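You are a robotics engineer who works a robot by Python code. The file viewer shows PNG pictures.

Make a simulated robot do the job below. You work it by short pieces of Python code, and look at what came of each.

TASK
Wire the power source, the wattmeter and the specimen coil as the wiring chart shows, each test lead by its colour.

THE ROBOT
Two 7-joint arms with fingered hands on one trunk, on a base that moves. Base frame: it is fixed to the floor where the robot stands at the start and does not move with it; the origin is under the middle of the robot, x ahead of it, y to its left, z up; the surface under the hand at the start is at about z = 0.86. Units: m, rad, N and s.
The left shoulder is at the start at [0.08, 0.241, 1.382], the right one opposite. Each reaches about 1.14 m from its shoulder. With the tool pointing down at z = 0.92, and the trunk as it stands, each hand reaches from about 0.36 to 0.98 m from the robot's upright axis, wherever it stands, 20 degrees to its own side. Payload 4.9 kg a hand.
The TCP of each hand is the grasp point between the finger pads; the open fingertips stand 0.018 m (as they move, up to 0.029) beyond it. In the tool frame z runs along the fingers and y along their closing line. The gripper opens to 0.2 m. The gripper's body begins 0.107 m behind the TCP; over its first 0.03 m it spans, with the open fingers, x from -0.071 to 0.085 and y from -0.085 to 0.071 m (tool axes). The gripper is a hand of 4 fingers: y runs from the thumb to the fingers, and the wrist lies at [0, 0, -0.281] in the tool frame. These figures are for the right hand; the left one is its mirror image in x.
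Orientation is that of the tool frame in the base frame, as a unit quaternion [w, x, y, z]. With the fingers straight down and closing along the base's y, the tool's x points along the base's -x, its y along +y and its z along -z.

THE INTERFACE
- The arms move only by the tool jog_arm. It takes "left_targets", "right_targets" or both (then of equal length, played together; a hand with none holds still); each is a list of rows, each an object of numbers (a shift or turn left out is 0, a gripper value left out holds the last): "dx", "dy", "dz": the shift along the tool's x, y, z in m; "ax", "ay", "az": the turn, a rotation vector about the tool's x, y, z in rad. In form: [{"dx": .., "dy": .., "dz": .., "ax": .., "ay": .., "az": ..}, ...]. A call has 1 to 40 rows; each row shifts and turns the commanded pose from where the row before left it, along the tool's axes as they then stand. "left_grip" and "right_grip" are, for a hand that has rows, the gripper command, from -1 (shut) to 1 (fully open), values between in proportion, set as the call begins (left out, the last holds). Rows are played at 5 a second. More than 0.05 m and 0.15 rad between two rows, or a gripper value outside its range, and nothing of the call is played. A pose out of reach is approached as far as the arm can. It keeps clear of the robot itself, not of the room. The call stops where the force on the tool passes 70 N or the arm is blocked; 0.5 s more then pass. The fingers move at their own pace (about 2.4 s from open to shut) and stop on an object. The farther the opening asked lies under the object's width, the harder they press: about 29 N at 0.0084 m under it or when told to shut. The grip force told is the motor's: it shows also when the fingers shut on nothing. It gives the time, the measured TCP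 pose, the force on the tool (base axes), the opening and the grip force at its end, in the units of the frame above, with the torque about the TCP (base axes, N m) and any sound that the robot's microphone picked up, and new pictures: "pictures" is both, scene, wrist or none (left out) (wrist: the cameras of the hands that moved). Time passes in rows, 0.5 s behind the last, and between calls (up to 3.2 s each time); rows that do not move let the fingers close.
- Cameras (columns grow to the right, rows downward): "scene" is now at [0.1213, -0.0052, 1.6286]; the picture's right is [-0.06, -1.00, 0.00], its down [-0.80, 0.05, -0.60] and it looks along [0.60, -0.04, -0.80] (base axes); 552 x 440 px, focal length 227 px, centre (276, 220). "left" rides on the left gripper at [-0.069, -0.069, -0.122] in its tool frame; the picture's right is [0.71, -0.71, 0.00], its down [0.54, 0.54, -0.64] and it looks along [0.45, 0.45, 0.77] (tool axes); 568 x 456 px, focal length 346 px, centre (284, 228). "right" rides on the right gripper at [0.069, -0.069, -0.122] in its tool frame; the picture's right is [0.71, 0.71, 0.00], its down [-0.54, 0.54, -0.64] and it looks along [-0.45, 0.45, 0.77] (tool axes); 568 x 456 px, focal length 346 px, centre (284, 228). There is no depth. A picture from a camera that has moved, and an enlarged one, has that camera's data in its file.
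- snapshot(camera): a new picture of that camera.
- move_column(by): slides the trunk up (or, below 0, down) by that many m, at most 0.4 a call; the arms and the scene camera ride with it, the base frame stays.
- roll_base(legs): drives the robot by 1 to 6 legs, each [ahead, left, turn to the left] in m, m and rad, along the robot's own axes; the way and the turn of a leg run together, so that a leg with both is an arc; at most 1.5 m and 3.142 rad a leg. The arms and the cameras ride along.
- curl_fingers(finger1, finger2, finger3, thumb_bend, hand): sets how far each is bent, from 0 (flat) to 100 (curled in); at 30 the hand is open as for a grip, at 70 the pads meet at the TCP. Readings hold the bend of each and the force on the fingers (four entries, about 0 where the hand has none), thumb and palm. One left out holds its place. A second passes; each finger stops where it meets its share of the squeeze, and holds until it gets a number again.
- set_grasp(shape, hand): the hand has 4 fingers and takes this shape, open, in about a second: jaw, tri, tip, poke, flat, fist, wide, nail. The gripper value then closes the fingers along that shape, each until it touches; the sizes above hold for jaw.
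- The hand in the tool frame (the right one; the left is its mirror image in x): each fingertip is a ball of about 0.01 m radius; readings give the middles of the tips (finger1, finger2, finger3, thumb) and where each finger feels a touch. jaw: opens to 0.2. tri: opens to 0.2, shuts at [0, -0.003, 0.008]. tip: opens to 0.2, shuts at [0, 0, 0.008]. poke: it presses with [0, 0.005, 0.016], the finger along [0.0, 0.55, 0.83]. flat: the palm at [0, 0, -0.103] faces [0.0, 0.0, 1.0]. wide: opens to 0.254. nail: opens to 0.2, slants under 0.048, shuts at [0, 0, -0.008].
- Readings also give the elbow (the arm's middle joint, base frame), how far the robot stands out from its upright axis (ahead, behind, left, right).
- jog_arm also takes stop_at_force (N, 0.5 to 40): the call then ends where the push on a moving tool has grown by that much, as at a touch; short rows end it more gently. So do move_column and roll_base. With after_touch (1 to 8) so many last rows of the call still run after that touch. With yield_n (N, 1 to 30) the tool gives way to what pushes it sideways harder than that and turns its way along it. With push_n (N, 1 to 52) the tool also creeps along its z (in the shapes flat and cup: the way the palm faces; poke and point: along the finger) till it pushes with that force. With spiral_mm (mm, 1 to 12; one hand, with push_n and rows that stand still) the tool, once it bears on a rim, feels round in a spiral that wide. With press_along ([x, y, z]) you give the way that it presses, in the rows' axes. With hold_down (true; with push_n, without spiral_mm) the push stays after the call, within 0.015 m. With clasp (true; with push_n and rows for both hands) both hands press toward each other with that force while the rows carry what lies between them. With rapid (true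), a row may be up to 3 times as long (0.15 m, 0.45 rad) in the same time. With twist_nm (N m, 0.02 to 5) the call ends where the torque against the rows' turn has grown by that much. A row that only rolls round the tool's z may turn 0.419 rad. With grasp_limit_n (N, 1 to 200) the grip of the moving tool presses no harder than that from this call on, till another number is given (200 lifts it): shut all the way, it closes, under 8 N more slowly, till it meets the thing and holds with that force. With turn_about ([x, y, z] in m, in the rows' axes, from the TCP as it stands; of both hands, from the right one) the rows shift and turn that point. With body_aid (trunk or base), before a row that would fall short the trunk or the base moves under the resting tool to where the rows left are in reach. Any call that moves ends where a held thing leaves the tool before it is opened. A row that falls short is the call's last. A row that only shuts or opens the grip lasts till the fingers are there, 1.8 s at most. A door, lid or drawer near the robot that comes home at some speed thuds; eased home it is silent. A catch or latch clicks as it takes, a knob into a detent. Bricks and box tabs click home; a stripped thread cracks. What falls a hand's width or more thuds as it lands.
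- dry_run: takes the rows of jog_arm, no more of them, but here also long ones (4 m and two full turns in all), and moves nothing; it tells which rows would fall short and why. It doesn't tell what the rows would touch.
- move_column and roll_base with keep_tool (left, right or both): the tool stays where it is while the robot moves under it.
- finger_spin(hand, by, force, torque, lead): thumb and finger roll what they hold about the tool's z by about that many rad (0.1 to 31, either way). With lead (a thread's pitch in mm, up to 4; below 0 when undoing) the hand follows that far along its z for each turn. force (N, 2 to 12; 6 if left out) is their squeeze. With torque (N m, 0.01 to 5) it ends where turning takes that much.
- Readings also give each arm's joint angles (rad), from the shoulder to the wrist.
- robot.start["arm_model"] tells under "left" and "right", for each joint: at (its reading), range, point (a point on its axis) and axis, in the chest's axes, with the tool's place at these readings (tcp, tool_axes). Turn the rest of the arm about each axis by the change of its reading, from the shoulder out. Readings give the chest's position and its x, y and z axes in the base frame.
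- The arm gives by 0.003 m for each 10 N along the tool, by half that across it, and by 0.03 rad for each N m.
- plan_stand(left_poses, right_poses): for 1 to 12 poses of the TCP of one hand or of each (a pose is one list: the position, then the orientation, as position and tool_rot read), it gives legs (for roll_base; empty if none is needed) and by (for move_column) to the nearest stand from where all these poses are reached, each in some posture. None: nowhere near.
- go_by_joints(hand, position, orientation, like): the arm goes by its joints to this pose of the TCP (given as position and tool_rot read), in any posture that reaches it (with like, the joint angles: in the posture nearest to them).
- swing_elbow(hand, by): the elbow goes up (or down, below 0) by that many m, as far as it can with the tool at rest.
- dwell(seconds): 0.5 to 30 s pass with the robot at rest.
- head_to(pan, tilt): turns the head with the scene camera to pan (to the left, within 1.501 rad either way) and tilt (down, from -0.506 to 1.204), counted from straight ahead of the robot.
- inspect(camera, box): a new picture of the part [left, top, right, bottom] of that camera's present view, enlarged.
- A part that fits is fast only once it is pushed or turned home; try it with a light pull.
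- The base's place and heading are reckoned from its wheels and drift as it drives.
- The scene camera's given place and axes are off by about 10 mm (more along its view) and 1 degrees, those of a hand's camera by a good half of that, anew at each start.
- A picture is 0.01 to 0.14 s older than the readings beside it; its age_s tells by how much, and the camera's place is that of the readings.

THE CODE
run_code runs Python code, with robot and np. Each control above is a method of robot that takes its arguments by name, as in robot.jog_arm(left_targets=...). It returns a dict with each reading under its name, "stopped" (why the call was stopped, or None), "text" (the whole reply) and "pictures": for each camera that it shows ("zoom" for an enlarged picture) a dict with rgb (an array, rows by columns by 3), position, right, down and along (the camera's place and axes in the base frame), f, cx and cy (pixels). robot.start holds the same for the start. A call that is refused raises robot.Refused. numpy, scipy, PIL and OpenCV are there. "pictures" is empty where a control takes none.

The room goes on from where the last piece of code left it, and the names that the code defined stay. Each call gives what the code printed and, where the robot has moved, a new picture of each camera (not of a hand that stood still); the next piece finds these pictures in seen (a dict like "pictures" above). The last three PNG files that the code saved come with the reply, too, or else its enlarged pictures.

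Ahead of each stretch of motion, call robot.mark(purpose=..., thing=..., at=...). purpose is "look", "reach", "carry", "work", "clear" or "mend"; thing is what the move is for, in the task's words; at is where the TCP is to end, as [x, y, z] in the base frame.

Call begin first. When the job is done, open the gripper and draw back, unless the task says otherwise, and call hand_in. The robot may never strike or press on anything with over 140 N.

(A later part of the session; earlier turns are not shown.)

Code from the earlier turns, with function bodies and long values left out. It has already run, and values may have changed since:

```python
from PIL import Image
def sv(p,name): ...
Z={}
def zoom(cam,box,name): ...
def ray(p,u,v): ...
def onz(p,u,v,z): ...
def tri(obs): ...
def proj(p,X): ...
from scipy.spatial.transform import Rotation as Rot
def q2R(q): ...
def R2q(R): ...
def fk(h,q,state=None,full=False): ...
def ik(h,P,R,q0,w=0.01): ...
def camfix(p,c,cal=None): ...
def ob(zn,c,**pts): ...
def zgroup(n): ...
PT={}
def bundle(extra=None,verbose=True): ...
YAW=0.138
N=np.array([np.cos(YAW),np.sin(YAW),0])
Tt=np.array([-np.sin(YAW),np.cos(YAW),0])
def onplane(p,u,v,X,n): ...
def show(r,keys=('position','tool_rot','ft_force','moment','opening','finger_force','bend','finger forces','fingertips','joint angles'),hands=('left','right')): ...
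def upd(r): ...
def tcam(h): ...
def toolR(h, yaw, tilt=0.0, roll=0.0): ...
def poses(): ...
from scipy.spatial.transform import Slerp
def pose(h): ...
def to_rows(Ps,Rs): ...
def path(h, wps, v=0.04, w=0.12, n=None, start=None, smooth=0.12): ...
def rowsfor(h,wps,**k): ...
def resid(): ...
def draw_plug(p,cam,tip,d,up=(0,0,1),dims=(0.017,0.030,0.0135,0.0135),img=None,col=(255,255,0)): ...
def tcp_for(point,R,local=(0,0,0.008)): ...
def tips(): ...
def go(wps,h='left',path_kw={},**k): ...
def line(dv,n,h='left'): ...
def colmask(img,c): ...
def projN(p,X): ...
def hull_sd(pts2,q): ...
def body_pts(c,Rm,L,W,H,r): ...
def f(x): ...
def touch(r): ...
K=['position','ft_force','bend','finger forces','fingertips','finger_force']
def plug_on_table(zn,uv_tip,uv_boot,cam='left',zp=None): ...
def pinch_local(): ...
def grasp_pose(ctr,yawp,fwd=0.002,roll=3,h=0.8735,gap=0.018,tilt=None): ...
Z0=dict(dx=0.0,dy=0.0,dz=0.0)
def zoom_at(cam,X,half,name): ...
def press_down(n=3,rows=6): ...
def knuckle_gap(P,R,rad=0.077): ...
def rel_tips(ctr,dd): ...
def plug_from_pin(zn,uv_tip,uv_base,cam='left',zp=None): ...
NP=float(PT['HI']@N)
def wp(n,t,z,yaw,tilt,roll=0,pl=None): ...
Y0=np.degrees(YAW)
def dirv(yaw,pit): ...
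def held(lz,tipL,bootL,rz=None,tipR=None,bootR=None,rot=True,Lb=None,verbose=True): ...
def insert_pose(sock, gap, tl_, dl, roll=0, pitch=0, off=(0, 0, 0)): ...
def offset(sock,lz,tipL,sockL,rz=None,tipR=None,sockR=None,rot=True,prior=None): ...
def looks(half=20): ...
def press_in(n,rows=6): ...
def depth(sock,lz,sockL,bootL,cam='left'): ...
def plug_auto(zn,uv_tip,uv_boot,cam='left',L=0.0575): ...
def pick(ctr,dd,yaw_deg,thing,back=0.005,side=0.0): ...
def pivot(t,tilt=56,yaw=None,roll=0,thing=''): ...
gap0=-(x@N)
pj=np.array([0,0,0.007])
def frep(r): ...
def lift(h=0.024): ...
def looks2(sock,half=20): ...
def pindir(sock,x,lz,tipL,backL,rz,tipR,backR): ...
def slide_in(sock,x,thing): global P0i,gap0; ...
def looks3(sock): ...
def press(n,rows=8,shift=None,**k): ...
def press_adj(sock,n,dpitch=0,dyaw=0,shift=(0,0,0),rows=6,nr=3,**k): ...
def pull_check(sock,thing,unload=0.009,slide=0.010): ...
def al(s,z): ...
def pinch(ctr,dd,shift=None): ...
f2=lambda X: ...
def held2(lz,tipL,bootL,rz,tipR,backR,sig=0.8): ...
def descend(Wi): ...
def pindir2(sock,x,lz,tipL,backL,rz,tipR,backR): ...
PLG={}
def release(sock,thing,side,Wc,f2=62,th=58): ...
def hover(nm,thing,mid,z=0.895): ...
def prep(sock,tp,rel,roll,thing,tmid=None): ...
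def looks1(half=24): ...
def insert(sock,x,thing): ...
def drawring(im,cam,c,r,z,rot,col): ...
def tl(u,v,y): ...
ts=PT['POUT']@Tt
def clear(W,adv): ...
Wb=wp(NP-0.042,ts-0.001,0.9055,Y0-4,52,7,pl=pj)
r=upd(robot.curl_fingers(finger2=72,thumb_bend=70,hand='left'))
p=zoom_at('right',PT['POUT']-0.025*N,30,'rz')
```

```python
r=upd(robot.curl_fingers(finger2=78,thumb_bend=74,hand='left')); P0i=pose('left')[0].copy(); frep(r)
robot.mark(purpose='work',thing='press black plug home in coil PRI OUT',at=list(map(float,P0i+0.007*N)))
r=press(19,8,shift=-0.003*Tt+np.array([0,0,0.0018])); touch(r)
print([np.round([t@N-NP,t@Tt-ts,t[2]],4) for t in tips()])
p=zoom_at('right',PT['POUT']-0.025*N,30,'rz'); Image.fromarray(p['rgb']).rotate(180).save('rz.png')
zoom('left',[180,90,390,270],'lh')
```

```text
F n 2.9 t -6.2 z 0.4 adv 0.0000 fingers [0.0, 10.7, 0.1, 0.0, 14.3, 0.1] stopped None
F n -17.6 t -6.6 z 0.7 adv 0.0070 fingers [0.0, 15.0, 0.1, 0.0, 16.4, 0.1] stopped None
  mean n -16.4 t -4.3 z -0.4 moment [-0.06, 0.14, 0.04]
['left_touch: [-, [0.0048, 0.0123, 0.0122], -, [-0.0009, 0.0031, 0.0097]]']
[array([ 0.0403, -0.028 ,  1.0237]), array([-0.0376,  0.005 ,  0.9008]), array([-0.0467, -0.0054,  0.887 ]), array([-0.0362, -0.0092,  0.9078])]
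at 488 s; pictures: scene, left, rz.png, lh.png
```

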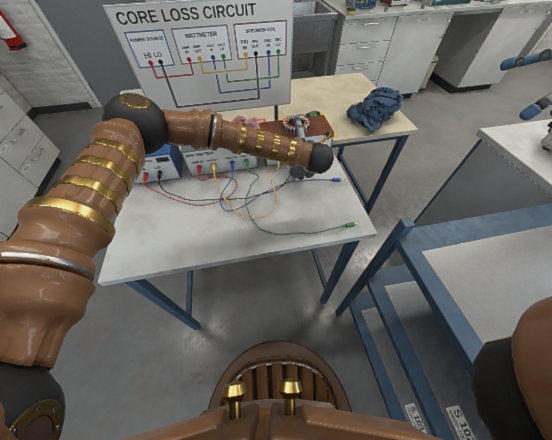

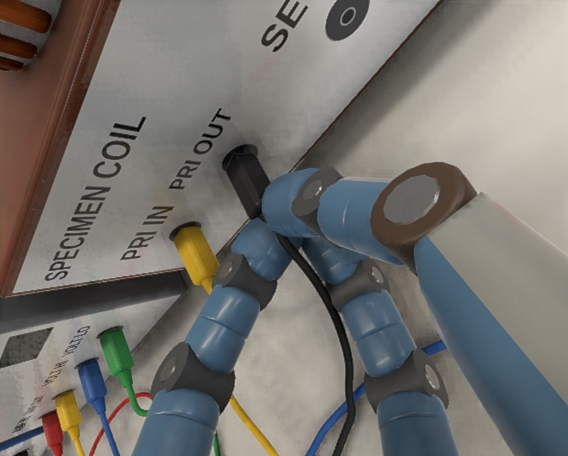

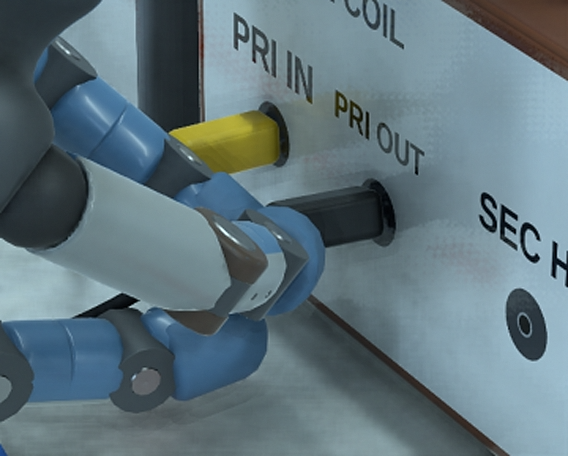

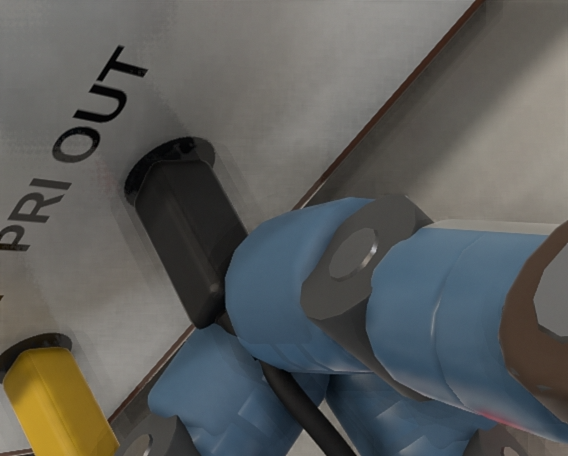

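```python
p=zoom_at('right',(PT['POUT']+PT['PIN'])/2-0.008*N,13,'rz'); Image.fromarray(p['rgb']).rotate(180).save('rz.png')
zoom('left',[205,130,285,194],'lh')
```

```text
at 488 s; pictures: rz.png, lh.png
```

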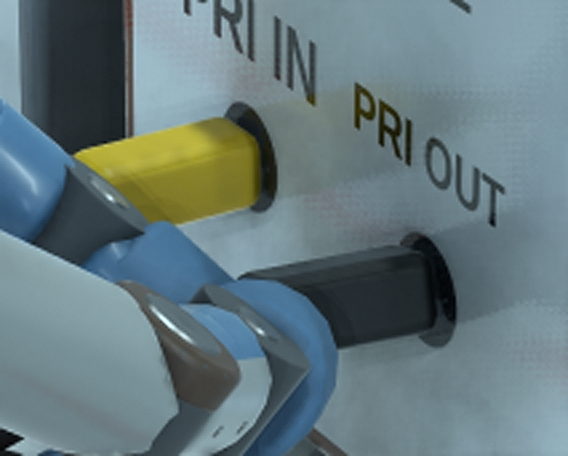

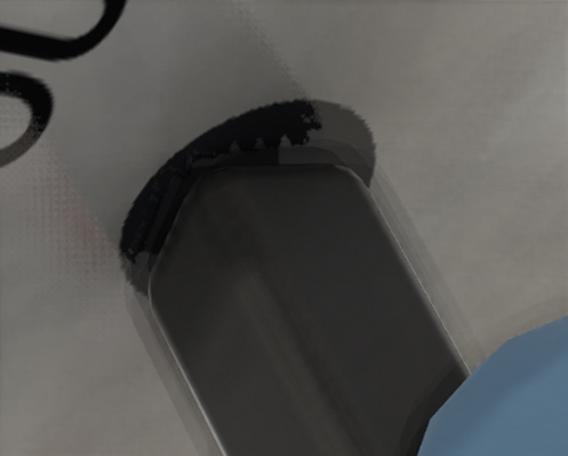

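```python
r=press(20,4,shift=-0.0045*Tt); touch(r)
p=zoom_at('right',(PT['POUT']+PT['PIN'])/2-0.008*N,13,'rz'); Image.fromarray(p['rgb']).rotate(180).save('rz.png')
p=zoom('scene',[290,160,380,240],'scR')
```

```text
F n -20.7 t -1.5 z -0.6 adv 0.0085 fingers [0.0, 15.8, 0.1, 0.0, 13.9, 0.0] stopped None
  mean n -19.8 t -1.4 z -0.1 moment [-0.09, 0.14, 0.11]
['left_touch: [-, [0.0053, 0.0121, 0.011], -, [-0.001, 0.0041, 0.0101]]']
at 490 s; pictures: scene, rz.png, scR.png
```

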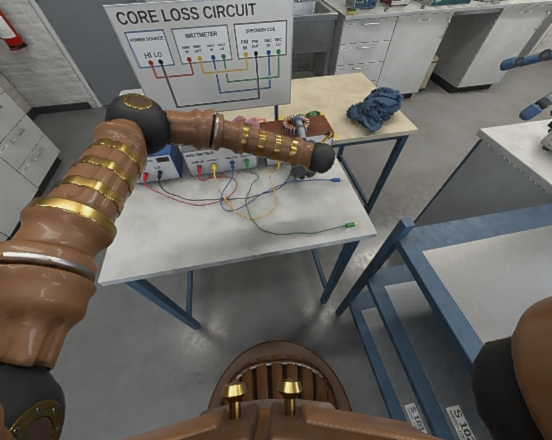

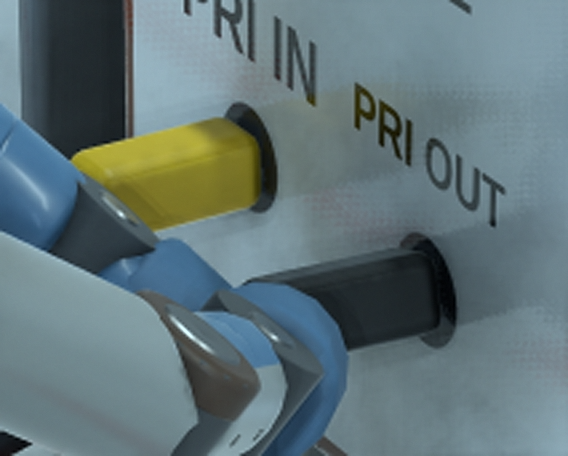

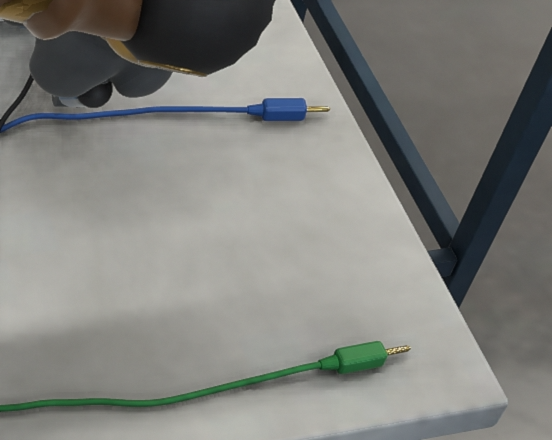

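```python
robot.mark(purpose='work',thing='black test lead in PRI OUT (light pull to check)',at=list(map(float,pose('left')[0]-0.004*N)))
r=upd(robot.jog_arm(left_targets=line(-0.012*N+0.001*Tt,5)+[Z0])); frep(r)
PLG['blueR']=plug_on_table('scR',(330,109),(248,110),'scene'); PLG['greenR']=plug_on_table('scR',(412,347),(321,365),'scene')
p=zoom_at('right',(PT['POUT']+PT['PIN'])/2-0.008*N,13,'rz'); Image.fromarray(p['rgb']).rotate(180).save('rz.png')
def dry(ws):
    P,R=pose('left'); rows=to_rows([P]+[w[0] for w in ws],[R]+[w[1] for w in ws]); r=robot.dry_run(left_targets=rows); print(r['text'][:400].replace('\n',' | '))
c,d,y=PLG['blueR']
dry([wp(0.70,-0.40,0.99,-20,30),wp(c@N,c@Tt,0.87,np.degrees(y),0),wp(0.72,-0.46,1.02,-20,40),wp(NP+0.032,-0.468,0.984,Y0,56),wp(NP-0.056,-0.43,0.99,Y0,45,10),wp(NP-0.016,-0.392,0.9035,Y0+6,44,25)])
c,d,y=PLG['greenR']
dry([wp(0.65,-0.42,0.99,-20,30),wp(c@N,c@Tt,0.87,np.degrees(y),0),wp(0.65,-0.45,1.02,-20,40),wp(NP+0.032,-0.468,0.984,Y0,56),wp(NP-0.056,-0.45,0.99,Y0,45,10),wp(NP-0.016,-0.447,0.9035,Y0+6,44,18)])
```

```text
F n 1.8 t -3.6 z 0.4 adv 0.0057 fingers [0.0, 3.7, 0.1, 0.0, 9.8, 0.0] stopped None
plug [ 0.737  -0.3742  0.8667] yaw -93.0 len 0.0564 n,t 0.6785 -0.472
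plug [ 0.5275 -0.3758  0.8667] yaw -80.5 len 0.0573 n,t 0.4708 -0.4448
every row is in reach | left fingertips at the last pose, as now bent (base frame): [[0.953, -0.291, 0.997], [0.848, -0.257, 0.896], [0.84, -0.265, 0.882], [0.853, -0.27, 0.901]]
every row is in reach | left fingertips at the last pose, as now bent (base frame): [[0.958, -0.335, 1.002], [0.857, -0.313, 0.894], [0.848, -0.322, 0.881], [0.862, -0.325, 0.9]]
at 491 s; pictures: scene, rz.png
```

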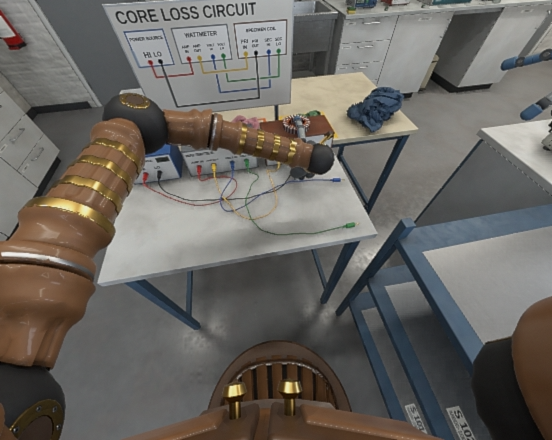

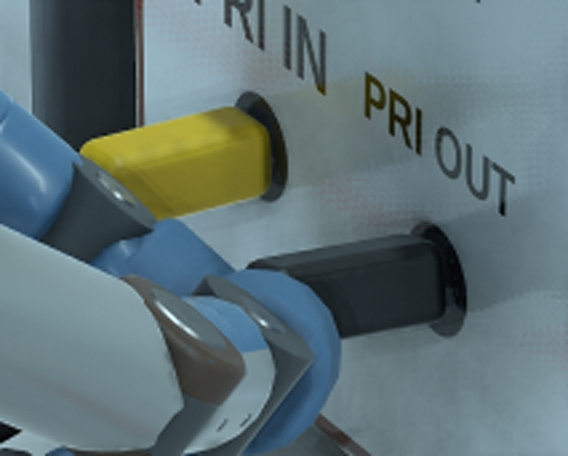

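```python
P,R=pose('left')
Wc=wp(0.69,-0.40,0.995,-24,28,2,pl=pj)
robot.mark(purpose='clear',thing='black test lead in PRI OUT',at=list(map(float,Wc[0])))
r=upd(robot.curl_fingers(finger2=60,thumb_bend=58,hand='left')); frep(r)
r=go([(P-0.022*N-0.006*Tt+[0,0,0.004],R),(P-0.045*N-0.02*Tt+[0,0,0.02],R),(P-0.06*N-0.04*Tt+[0,0,0.06],toolR('left',np.radians(-3),np.radians(46),np.radians(5))),Wc],path_kw=dict(v=0.02)); frep(r)
r=hover('blueR','blue test lead (second plug)',[wp(0.68,-0.455,0.965,-68,8)])
```

```text
F n 0.3 t 0.3 z 0.5 adv 0.0059 fingers [0.1, 0.1, 0.1, 0.0, 0.1, 0.1] stopped None
rows 12 stopped None err [ 0.0004 -0.0009 -0.0013] [0.006 0.008 0.005] F [0.1, 0.3, 0.8]
F n 0.1 t 0.3 z 0.8 adv -0.0842 fingers [0.0, 0.0, 0.0, 0.0, 0.0, 0.1] stopped None
rows 13 stopped None err [ 0.0003 -0.0004  0.0017] [-0.002 -0.007 -0.007] F [-0.2, -0.4, -0.3]
t 498.5 stopped None
  left position [0.7376, -0.3696, 0.8892]
  left bend [0.0, 71.0, 0.0, 60.0]
  left opening 0.0242
  left joint angles [-0.25, 1.539, -1.693, 0.843, -1.52, 1.447, -2.108]
at 499 s; pictures: scene, left, lp.png
```

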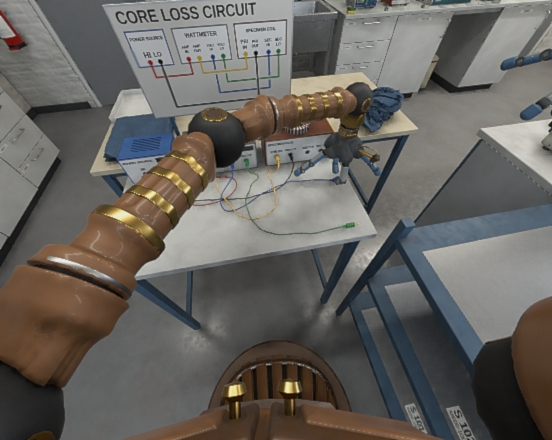

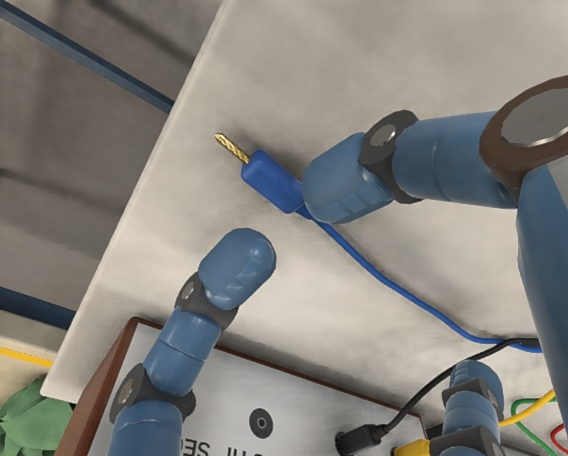

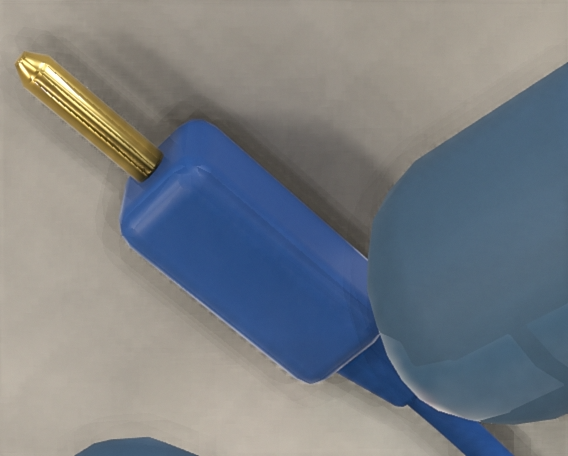

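```python
c1,d1,y1=plug_from_pin('lp',(21,58),(148,166),zp=0.870); c2,d2,y2=plug_auto('lp',(21,58),(416,393)); c0=PLG['blueR'][0]; print(c2-c0,c1-c0)
if np.linalg.norm((c2-c0)[:2])<0.007:
    cc=c2.copy(); cc[:2]=(c2[:2]*2+c1[:2]+c0[:2])/4; cc[2]=min(c2[2],0.871); dd=d2
    r=pick(cc,dd,np.degrees(y2),'blue test lead (second plug)')
    zoom('left',[190,130,370,290],'lh')
```

```text
plug [ 0.7401 -0.3748  0.87  ] yaw -94.1 pin 0.0164
plug [ 0.7398 -0.3747  0.8705] yaw -94.0 len 0.0575 n,t 0.6813 -0.4729
[ 0.0028 -0.0004  0.0038] [ 0.0031 -0.0006  0.0033]
rows 6 stopped None err [ 0.0005 -0.0001 -0.0005] [0.001 0.001 0.003] F [-0.1, -0.5, -0.2]
[array([-0.0056,  0.0208,  0.8758]), array([-0.0047, -0.0219,  0.8756])]
press [0.1, -0.1, -0.4] [0.7403, -0.369, 0.8633] [0.0, 0.1, 0.0, 0.0, 0.0, 0.0]
t 503.5 stopped None
  left position [0.7397, -0.3682, 0.8639]
  left ft_force [0.5, 2.8, 3.7]
  left bend [23.0, 73.0, 2.0, 63.0]
  left finger forces [0.1, 4.3, 0.1, 0.1, 4.3, 0.1]
  left fingertips [[-0.1207, 0.0004, 0.0023], [-0.0005, 0.0149, -0.0076], [0.1377, 0.0002, -0.0058], [0.0004, -0.0146, -0.0077]]
  left finger_force 5.1
  left opening 0.0088
['left_touch: [-, [0.0007, 0.0071, -0.0085], -, [-0.0005, -0.0062, -0.0083]]']
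[array([-0.0058,  0.015 ,  0.8715]), array([-0.0066, -0.0145,  0.8716])]
at 504 s; pictures: scene, left, lh.png
```

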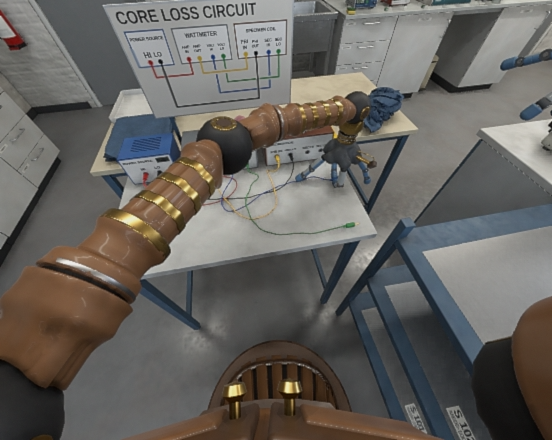

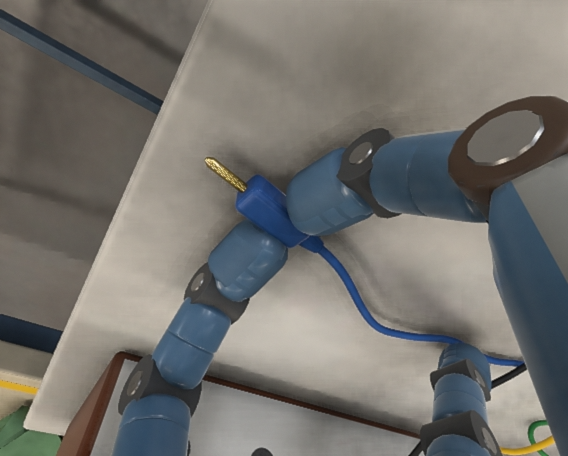

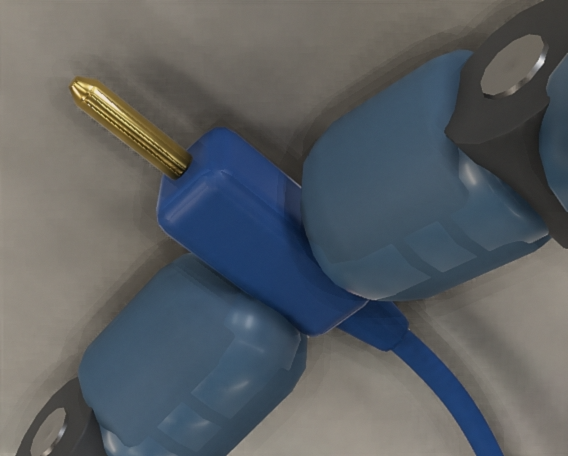

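```python
tp=-0.466
We=wp(NP+0.011,tp,1.012,Y0,56)
robot.mark(purpose='carry',thing='blue test lead (second plug) to coil SEC HI',at=list(map(float,We[0])))
r=lift()
if r['left_opening']>0.004 and r['left_finger forces'][1]>1.5:
    r=go([wp(0.70,-0.452,0.978,-58,18),wp(0.765,-0.455,1.026,-12,44),We],path_kw=dict(v=0.02))
    show(r,hands=['left'],keys=['position','ft_force','finger forces','opening'])
zoom('left',[190,130,370,290],'lh')
p=zoom_at('right',0.77*N-0.44*Tt+[0,0,0.94],110,'rz'); Image.fromarray(p['rgb']).rotate(180).save('rz.png')
```

```text
lift [0.0, 4.2, 0.1, 0.0, 4.2, 0.0] 0.0087 0.029513895032679142
rows 19 stopped None err [-0.0011  0.0007 -0.0028] [-0.006  0.    -0.003] F [-0.3, 0.1, -1.3]
t 508.7 stopped None
  left position [0.8897, -0.3461, 1.005]
  left ft_force [-0.3, 0.1, -1.3]
  left finger forces [0.1, 4.4, 0.0, 0.0, 4.3, 0.0]
  left opening 0.0087
at 509 s; pictures: scene, left, lh.png, rz.png
```

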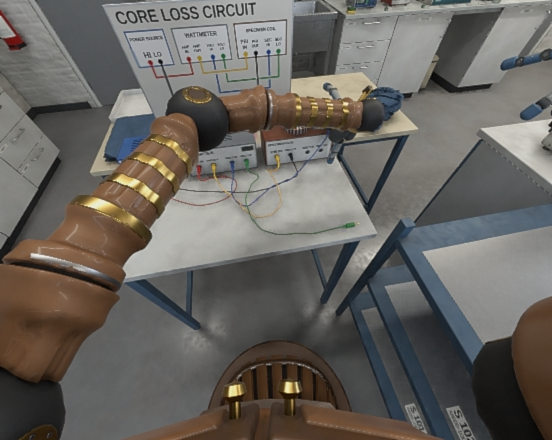

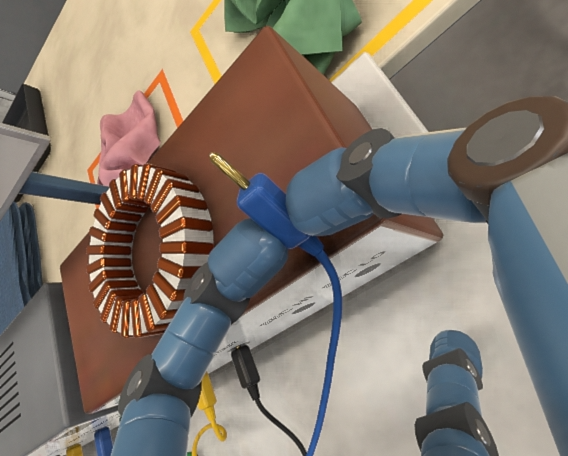

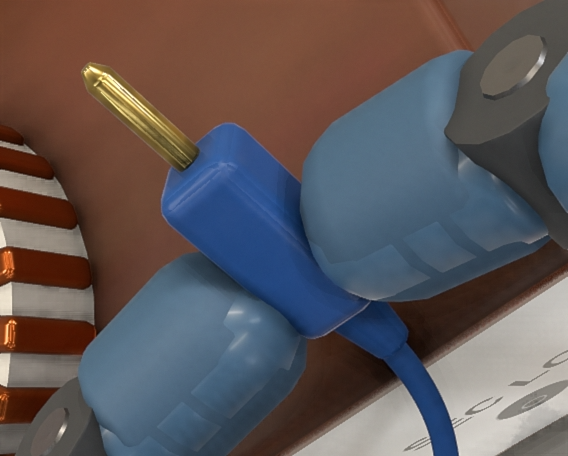

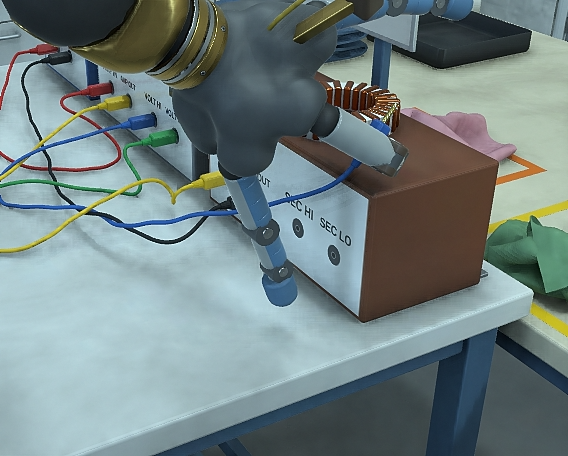

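```python
r=pivot(tp,56,thing='blue test lead (second plug)')
looks1(40)
```

```text
rows 11 stopped stopped in row 11 (left hand): the force on the tool changed by as much as was asked; the commanded pose now lies on the row's line, as far along as the tool got err [-0.0024 -0.0014  0.0055] [ 0.005  0.001 -0.002] F [-0.1, 0.4, 2.7]
t 511.4 stopped stopped in row 11 (left hand): the force on the tool changed by as much as was asked; the commanded pose now lies on the row's line, as far along as the tool got
  left position [0.9092, -0.3453, 0.9853]
  left ft_force [-0.1, 0.4, 2.7]
  left bend [22.0, 74.0, 14.0, 63.0]
  left finger forces [0.0, 4.6, 0.0, 0.0, 5.0, 0.0]
  left fingertips [[-0.1207, 0.0004, 0.0023], [-0.0005, 0.0149, -0.0076], [0.1312, 0.0011, -0.001], [-0.0004, -0.0127, -0.0084]]
  left finger_force 5.0
  left opening 0.0088
['left_touch: [-, [-0.0001, 0.0072, -0.0074], -, [-0.0008, -0.0058, -0.0038]]']
[array([ 0.978 , -0.3359,  1.084 ]), array([ 0.9012, -0.3314,  0.99  ]), array([ 0.8354, -0.3538,  0.8771]), array([ 0.9043, -0.3588,  0.9903])]
at 511 s; pictures: scene, left, lh.png, rz.png
```

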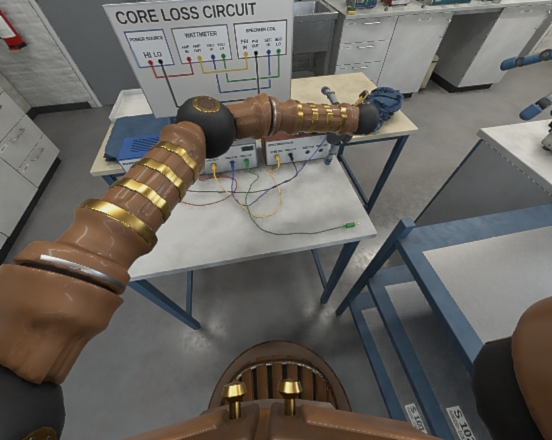

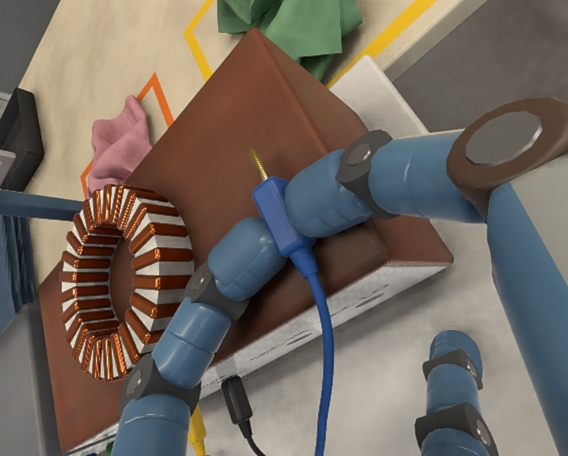

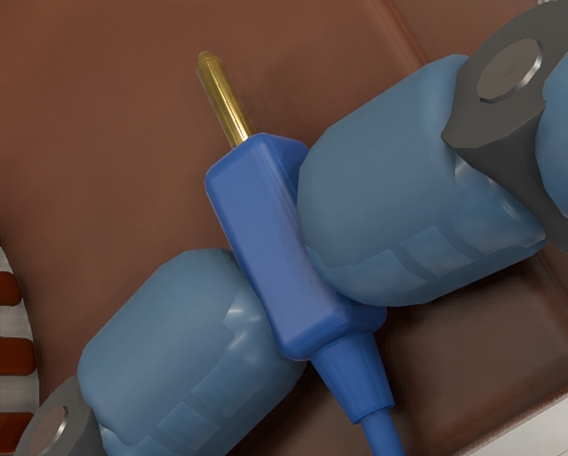

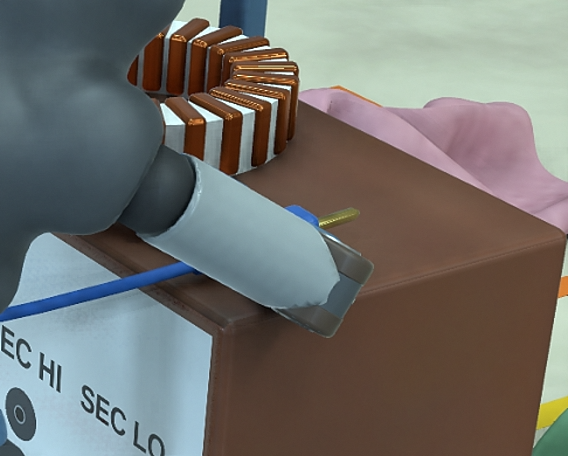

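```python
tl_,dl=held2('lh',(203,53),(374,416),'rz',(359,211),(320,222.5),sig=1.5)
rel=np.degrees(np.arctan2(dl[2],-dl[0]))
r=prep('SHI',tp,rel,24,'blue test lead (second plug) to coil SEC HI',tmid=-0.42); looks1(34)
```

```text
tip [ 0.9395 -0.344   0.992 ] yaw 3.2 pitch 6.9 | pinch behind tip 0.0367 off [-0.0004  0.0009  0.0026] | rel 49.1 res [ 0.1  0.1 -0.4 -0.  -1.   0.9 -0.7]
rows 10 stopped None err [ 0.0011 -0.0007  0.0004] [-0.    -0.003  0.002] F [-1.0, -0.5, -0.4]
[0.0, 16.5, 0.0, 0.0, 16.6, 0.1] 0.0077 0.02552900311410532
[11.0, 74.0, 40.0, 63.0] [0.0, 17.1, 0.0, 0.0, 17.2, 0.1]
rows 8 stopped None err [-0.0028 -0.0002 -0.0007] [-0.003  0.005 -0.001] F [-0.3, 0.5, -0.2]
[6.0, 74.0, 53.0, 63.0] [0.0, 17.1, 0.1, 0.0, 17.2, 0.1]
t 517.8 stopped None
  left position [0.8079, -0.2812, 0.9628]
  left ft_force [0.8, -0.6, 0.0]
  left bend [6.0, 74.0, 62.0, 62.0]
  left finger forces [0.0, 18.5, 0.0, 0.0, 18.5, 0.0]
  left fingertips [[-0.1391, 0.0001, -0.0107], [0.0008, 0.0141, -0.0075], [0.025, 0.0003, 0.0133], [-0.0001, -0.0114, -0.0099]]
  left finger_force 18.2
['left_touch: [-, [-0.0008, 0.0086, -0.0084], -, [-0.0004, -0.0051, -0.0102]]']
[array([ 0.8969, -0.3142,  1.065 ]), array([ 0.8003, -0.271 ,  0.9724]), array([ 0.7999, -0.2708,  0.9377]), array([ 0.8024, -0.2952,  0.9643])]
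at 518 s; pictures: scene, left, lh.png, rz.png
```

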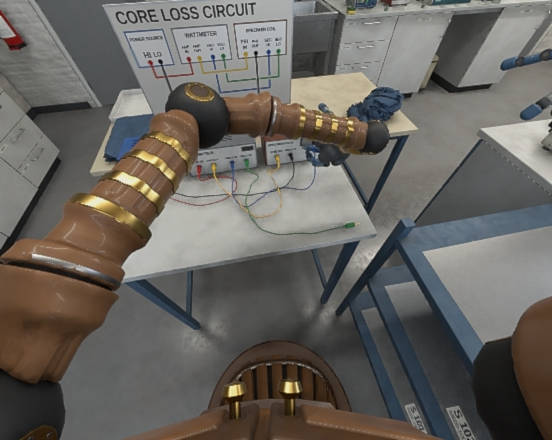

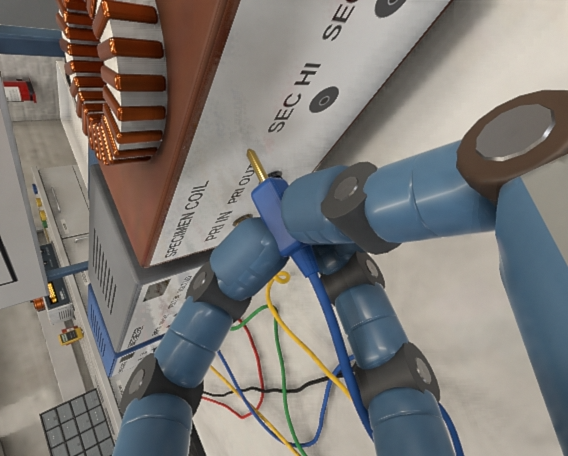

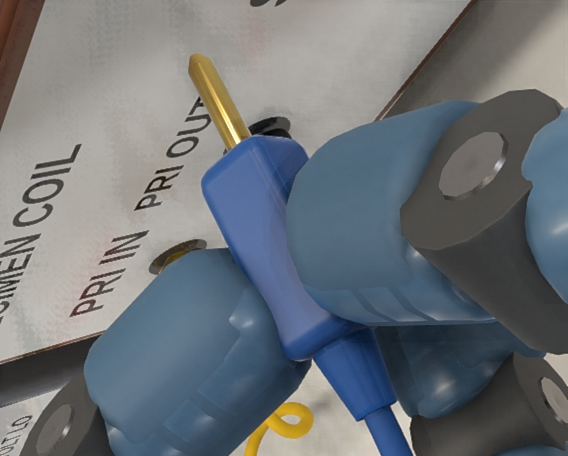

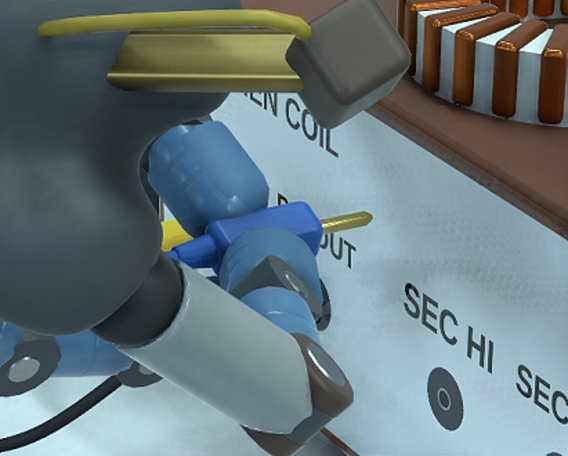

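```python
tl_,dl=held2('lh',(196,56),(376,412),'rz',(372,216),(172,263))
Wi=insert_pose('SHI',0.007,tl_,dl,24,pitch=0.3,off=(0,0,0.001))
print(np.degrees(Rot.from_matrix(Wi[1]@pose('left')[1].T).as_rotvec()),knuckle_gap(*Wi)); clear(Wi,0.027)
P,R=Wi; rr=[np.hypot((P+a*N+R@np.array(v))@N-0.882,(P+a*N+R@np.array(v))@Tt+0.357) for a in (0,0.013,0.027) for v in ((-.14,0,-.0095),(-.1225,0,-.028),(-.096,0,-.058))]; print(min(rr))
if min(rr)>0.063:
    robot.mark(purpose='carry',thing='blue test lead (second plug) to coil SEC HI',at=list(map(float,Wi[0])))
    r=descend(Wi); looks2('SHI',30)
```

```text
tip [ 0.8397 -0.2797  0.9649] yaw 2.0 pitch 2.1 | pinch behind tip 0.0383 off [-0.0001 -0.002   0.0049] | rel 44.5 res [-0.6 -0.1  1.   0.1  0.2  1.8  1.9]
[-0.1376  1.7808  5.9087] 0.056197735432961485
  ftip [ 0.0791 -0.4283  1.0032] r from toroid 0.073
  fdip [ 0.0537 -0.4305  1.0031] r from toroid 0.074
  fpip [ 0.0139 -0.4345  1.0042] r from toroid 0.093
  rtip [-0.0156 -0.3864  0.8903] 
  rpip [-0.0896 -0.3928  0.8901] 
  f2tip [-0.0194 -0.3819  0.914 ] 
  f2dip [-0.0262 -0.3548  0.9307] 
  thtip [-0.0196 -0.4048  0.9062] 
  thpip [-0.0411 -0.4769  0.9036] 
0.0713110926391996
rows 8 stopped None err [-0.0003  0.0006  0.0001] [ 0.009 -0.006  0.004] F [0.1, -0.9, 0.3]
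[6.0, 74.0, 64.0, 62.0]
rows 6 stopped None err [ 0.0003  0.0005 -0.0014] [-0.     0.004 -0.002] F [0.4, 0.1, -0.7]
t 521.5 stopped None
  left position [0.8239, -0.2812, 0.9026]
  left ft_force [0.4, 0.1, -0.7]
  left bend [6.0, 74.0, 64.0, 62.0]
  left finger forces [0.1, 18.5, 0.0, 0.0, 18.6, 0.0]
  left fingertips [[-0.1391, 0.0001, -0.0107], [0.0008, 0.0141, -0.0075], [0.0194, -0.0002, 0.0119], [-0.0001, -0.0114, -0.0099]]
  left finger_force 18.9
['left_touch: [-, [-0.0005, 0.0084, -0.0084], -, [0.0006, -0.0049, -0.0106]]']
[array([ 0.9193, -0.3047,  1.0017]), array([ 0.8156, -0.2718,  0.9125]), array([ 0.8174, -0.2736,  0.8822]), array([ 0.8199, -0.2957,  0.9043])]
at 522 s; pictures: scene, left, rz.png, lt.png
```

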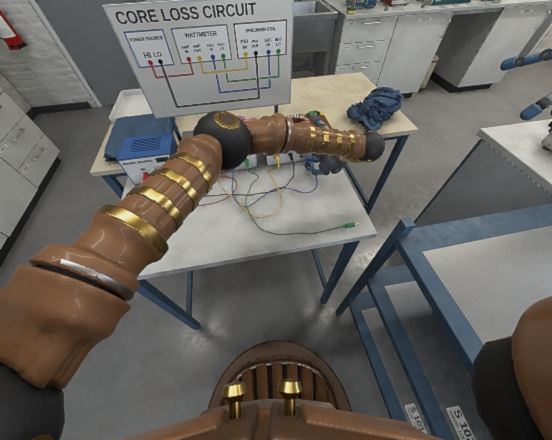

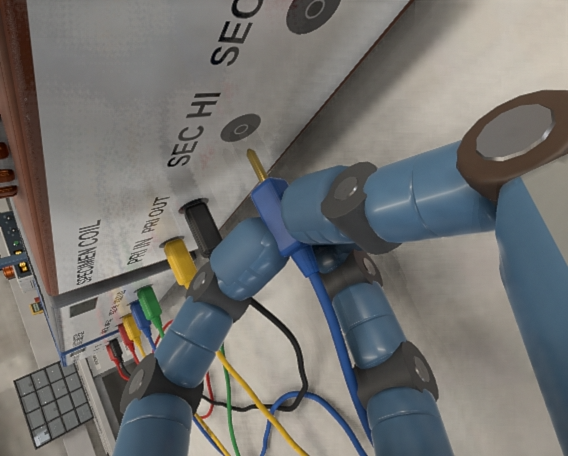

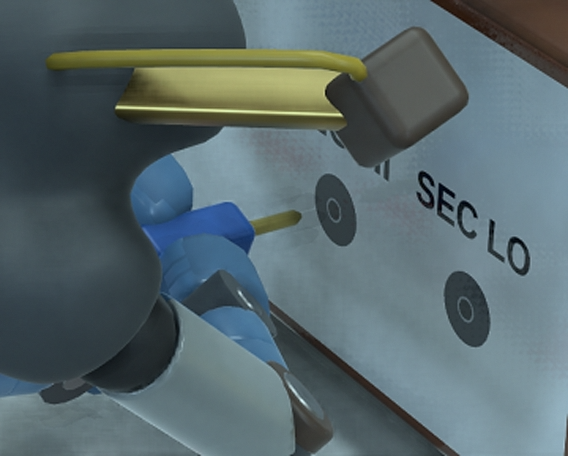

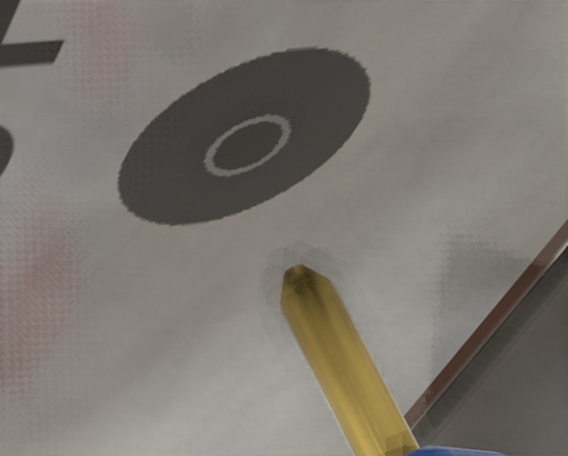

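```python
x=offset('SHI','lt',(297,269),(248,146),'rz',(301,215),(334,210))
q=pindir2('SHI',x,'lt',(297,269),(384,445),'rz',(301,215),(253,228.5))
if abs(np.degrees(q[0]-YAW))<2.6 and abs(np.degrees(q[1]))<2.6 and np.linalg.norm(x-(x@N)*N)<0.005:
    r=insert('SHI',x,'blue test lead plug into coil SEC HI')
```

```text
socket seen at [ 0.0006 -0.0046  0.0033] px err [-14.4 -38.9]
tip - socket: n -0.0100  t -0.0008  z 0.0018 res [-0.  0. -0. -0.]
pin yaw err -21.4 pitch 14.7
at 522 s; pictures: none, as the robot has not moved
```

```python
p=zoom_at('scene',PT['SHI']-0.02*N,22,'sc')
p=zoom_at('right',PT['SHI']-0.012*N,12,'rz2'); Image.fromarray(p['rgb']).rotate(180).save('rz2.png')
zoom('left',[190,110,390,300],'lh')
P,R=pose('left'); pr=P+R@tl_-PT['SHI']; print('predicted',pr@N,pr@Tt,pr[2])
for c,z in (('left','lt'),('right','rz')):
    v=camfix(Z[z],c)['position']-PT['SHI']; v/=np.linalg.norm(v); print(c,np.round([v@N,v@Tt,v[2]],3))
```

```text
predicted -0.00663618281448086 0.0003588418044469342 -0.000478439398774122
left [-0.443 -0.701  0.558]
right [-0.495 -0.728  0.475]
at 522 s; pictures: sc.png, rz2.png, lh.png
```

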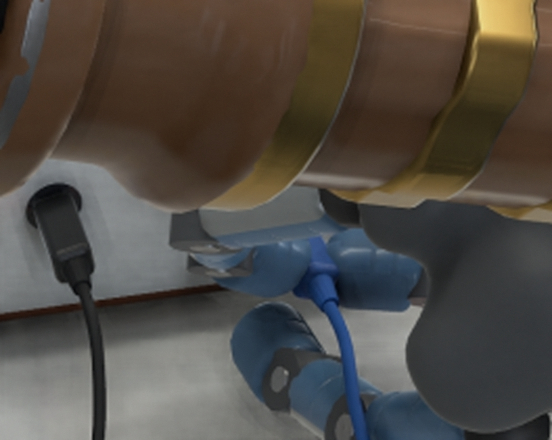

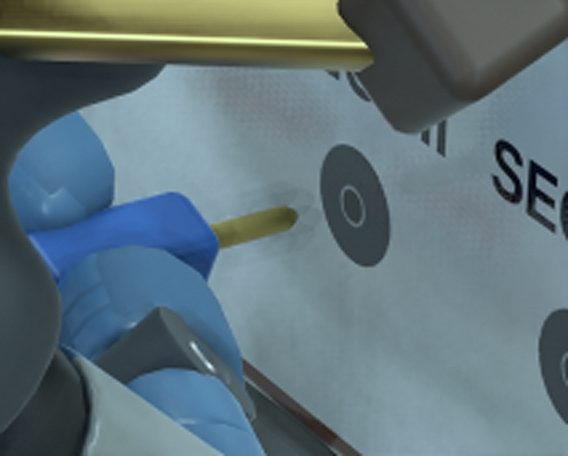

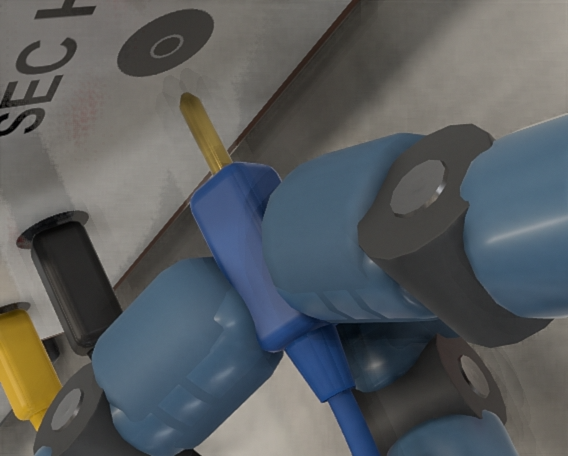

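```python
s=camfix(Z['sc'],'scene'); e=np.array([83,286])-proj(s,PT['POUT']-0.040*N); e2=np.array([54,207])-proj(s,PT['POUT']); print(e,e2)
a=camfix(Z['lh'],'left'); ea=np.array([167,46])-proj(a,PT['SHI']); print(ea)
Xb,res=tri([(s,*(np.array([327,302])-(e+e2)/2)),(a,*(np.array([339,396])-ea))]); v=Xb-PT['SHI']; print('boot rel socket',np.round([v@N,v@Tt,v[2]],4),res)
x=offset('SHI','lt',(297,269),(248,146),'rz2',(297,216),(353,207),prior=PT['SHI']-0.0081*N+0.002*Tt+[0,0,-0.0011])
```

```text
[ 4.2821 -3.3444] [ 4.6843 -1.2141]
[ -5.5152 -15.4384]
boot rel socket [-0.066   0.0001  0.0024] [0.0008, 0.0008]
socket seen at [ 0.0006 -0.0046  0.0033] px err [-14.4 -38.9]
tip - socket: n -0.0085  t 0.0019  z -0.0004 res [-0.3 -0.2  0.5 -0.7 -0.3 -0.1  0.5]
at 522 s; pictures: none, as the robot has not moved
```

```python
def insert2(sock,x,dpitch,dyaw,thing):
    global P0i,gap0
    P,R=pose('left'); gap0=-(x@N); corr=-(x-(x@N)*N); X=P+R@tl_
    Q=Rot.from_rotvec(-np.radians(dpitch)*Tt+np.radians(dyaw)*np.array([0,0,1.])).as_matrix()
    P1=X+Q@(P-X)+corr+0.003*N; R1=Q@R; P0i=P1-0.003*N; P2=P1+(gap0-0.003+0.0155)*N
    robot.mark(purpose='work',thing=thing,at=list(map(float,P2+0.002*N)))
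    sl=Slerp([0,1],Rot.from_matrix([R,R1]))
    Ps=[P+(P1-P)*i/3 for i in range(4)]+[P1+(P2-P1)*i/7 for i in range(1,8)]; Rs=[sl(i/3).as_matrix() for i in range(4)]+[R1]*7
    r=upd(robot.jog_arm(left_targets=to_rows(Ps,Rs),stop_at_force=9)); print('gap0',round(gap0,4)); frep(r); touch(r)
    if (pose('left')[0]-P0i)@N-gap0>0.004:
        F=np.array(r['left_ft_force']); lat=F-(F@N)*N
        r=press(19,8,shift=np.clip(lat*0.0005,-0.0015,0.0015)); touch(r); print('beyond first touch',round((pose('left')[0]-P0i)@N-gap0,4))
    p=zoom_at('right',PT[sock]-0.015*N,28,'rz'); Image.fromarray(p['rgb']).rotate(180).save('rz.png')
    zoom('left',[180,130,380,306],'lh'); return r
r=insert2('SHI',x,2.2,-1.7,'blue test lead plug into coil SEC HI')
```

```text
gap0 0.0085
F n -6.0 t 0.9 z 0.3 adv 0.0210 fingers [0.0, 21.4, 0.0, 0.0, 20.1, 0.0] stopped None
['left_touch: [-, [0.0011, 0.0074, -0.0086], -, [0.0006, -0.0044, -0.0097]]']
F n -17.4 t 5.1 z 2.4 adv 0.0265 fingers [0.0, 25.0, 0.1, 0.1, 19.2, 0.0] stopped None
  mean n -16.5 t 3.3 z 1.6 moment [-0.02, -0.07, -0.05]
['left_touch: [-, [0.0055, 0.0087, -0.0083], -, [0.0016, -0.005, -0.0093]]']
beyond first touch 0.018
at 526 s; pictures: scene, left, rz.png, lh.png
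```

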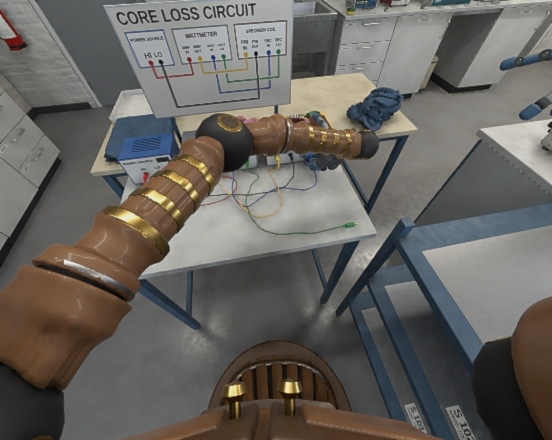

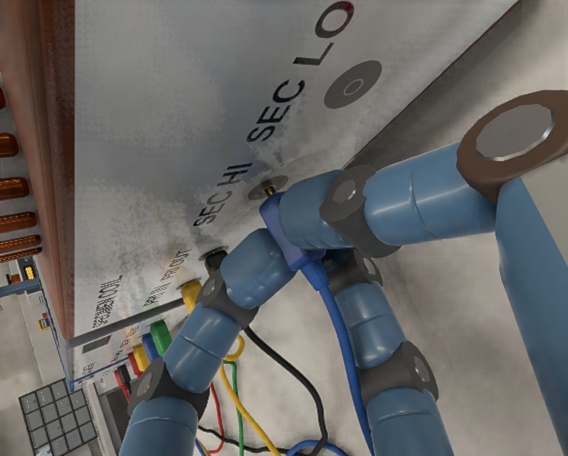

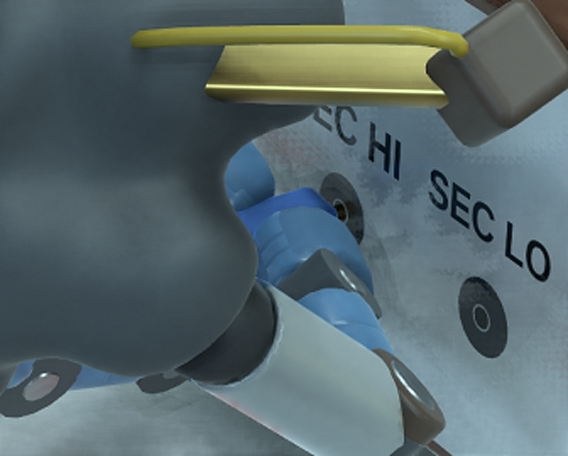

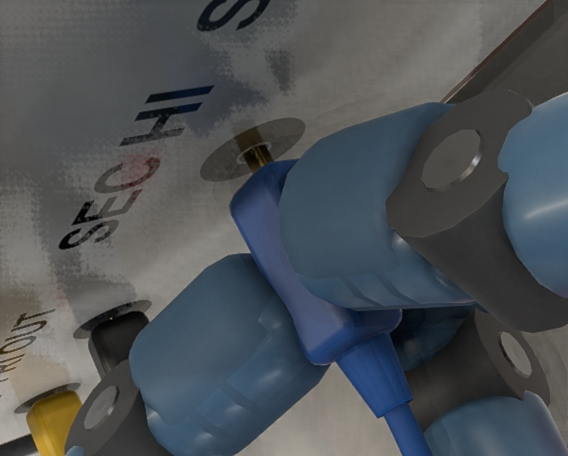

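```python
r=press(19,6,shift=0.0038*Tt+np.array([0,0,0.0016])); touch(r); print('beyond first touch',round((pose('left')[0]-P0i)@N-gap0,4))
print([np.round([t@N-NP,t@Tt,t[2]],4) for t in tips()])
zoom('left',[180,130,380,306],'lh'); zoom('left',[240,168,305,220],'after')
```

```text
F n -18.5 t -3.5 z -0.7 adv 0.0313 fingers [0.1, 22.0, 0.0, 0.1, 24.6, 0.0] stopped None
  mean n -16.0 t -2.7 z -0.1 moment [0.04, -0.07, -0.09]
['left_touch: [-, [0.006, 0.0076, -0.0094], -, [0.0021, -0.0054, -0.0089]]']
beyond first touch 0.0228
[array([ 0.0775, -0.433 ,  1.0069]), array([-0.0207, -0.3818,  0.9116]), array([-0.013 , -0.3849,  0.8839]), array([-0.0172, -0.406 ,  0.9084])]
at 528 s; pictures: scene, left, lh.png, after.png
```

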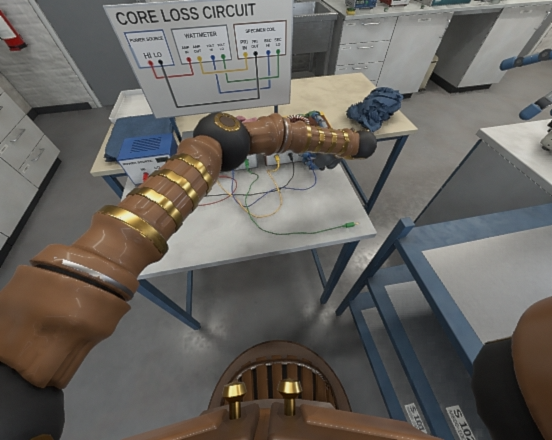

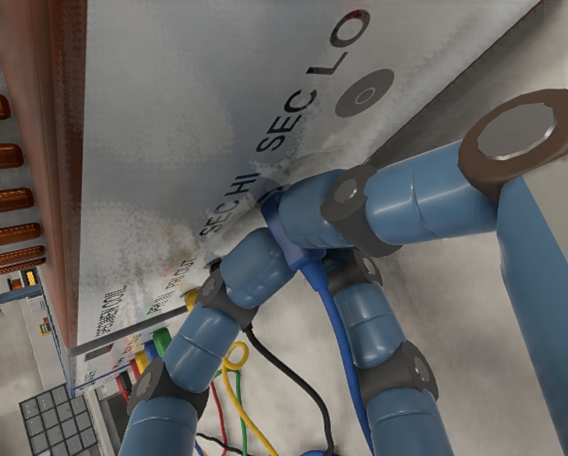

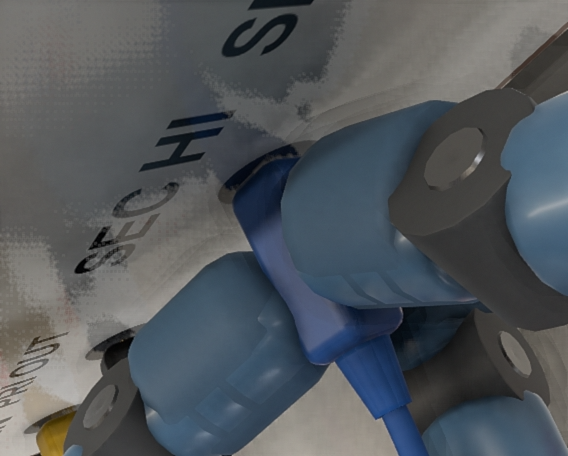

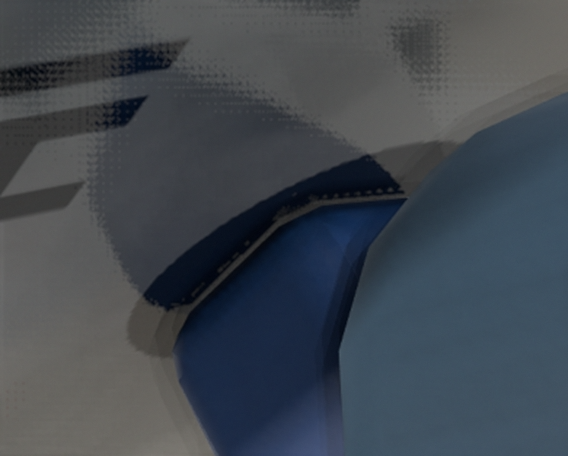

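```python
r=pull_check('SHI','blue test lead in SEC HI',unload=0.009,slide=0.009)
zoom('left',[180,130,380,306],'lh')
p=zoom('scene',[325,195,445,290],'scP')
p=robot.snapshot(camera='right')['pictures']['right']; Z['rfull']=p; Image.fromarray(p['rgb']).rotate(180).save('rfull.png')
```

```text
F n -3.5 t -5.9 z -1.0 adv 0.0303 fingers [0.0, 17.9, 0.0, 0.0, 23.8, 0.0] stopped None
F n 3.2 t -2.2 z 0.3 adv 0.0276 fingers [0.0, 11.0, 0.0, 0.1, 13.2, 0.0] stopped stopped in row 6 (left hand): the force on the tool changed by as much as was asked; the commanded pose now lies on the row's line, as far along as the tool got
[array([ 0.0751, -0.0375,  1.0083]), array([-0.0207,  0.0119,  0.9128]), array([-0.0129,  0.0079,  0.8898]), array([-0.0182, -0.0133,  0.9064])]
at 531 s; pictures: scene, left, lh.png, scP.png, rfull.png
```

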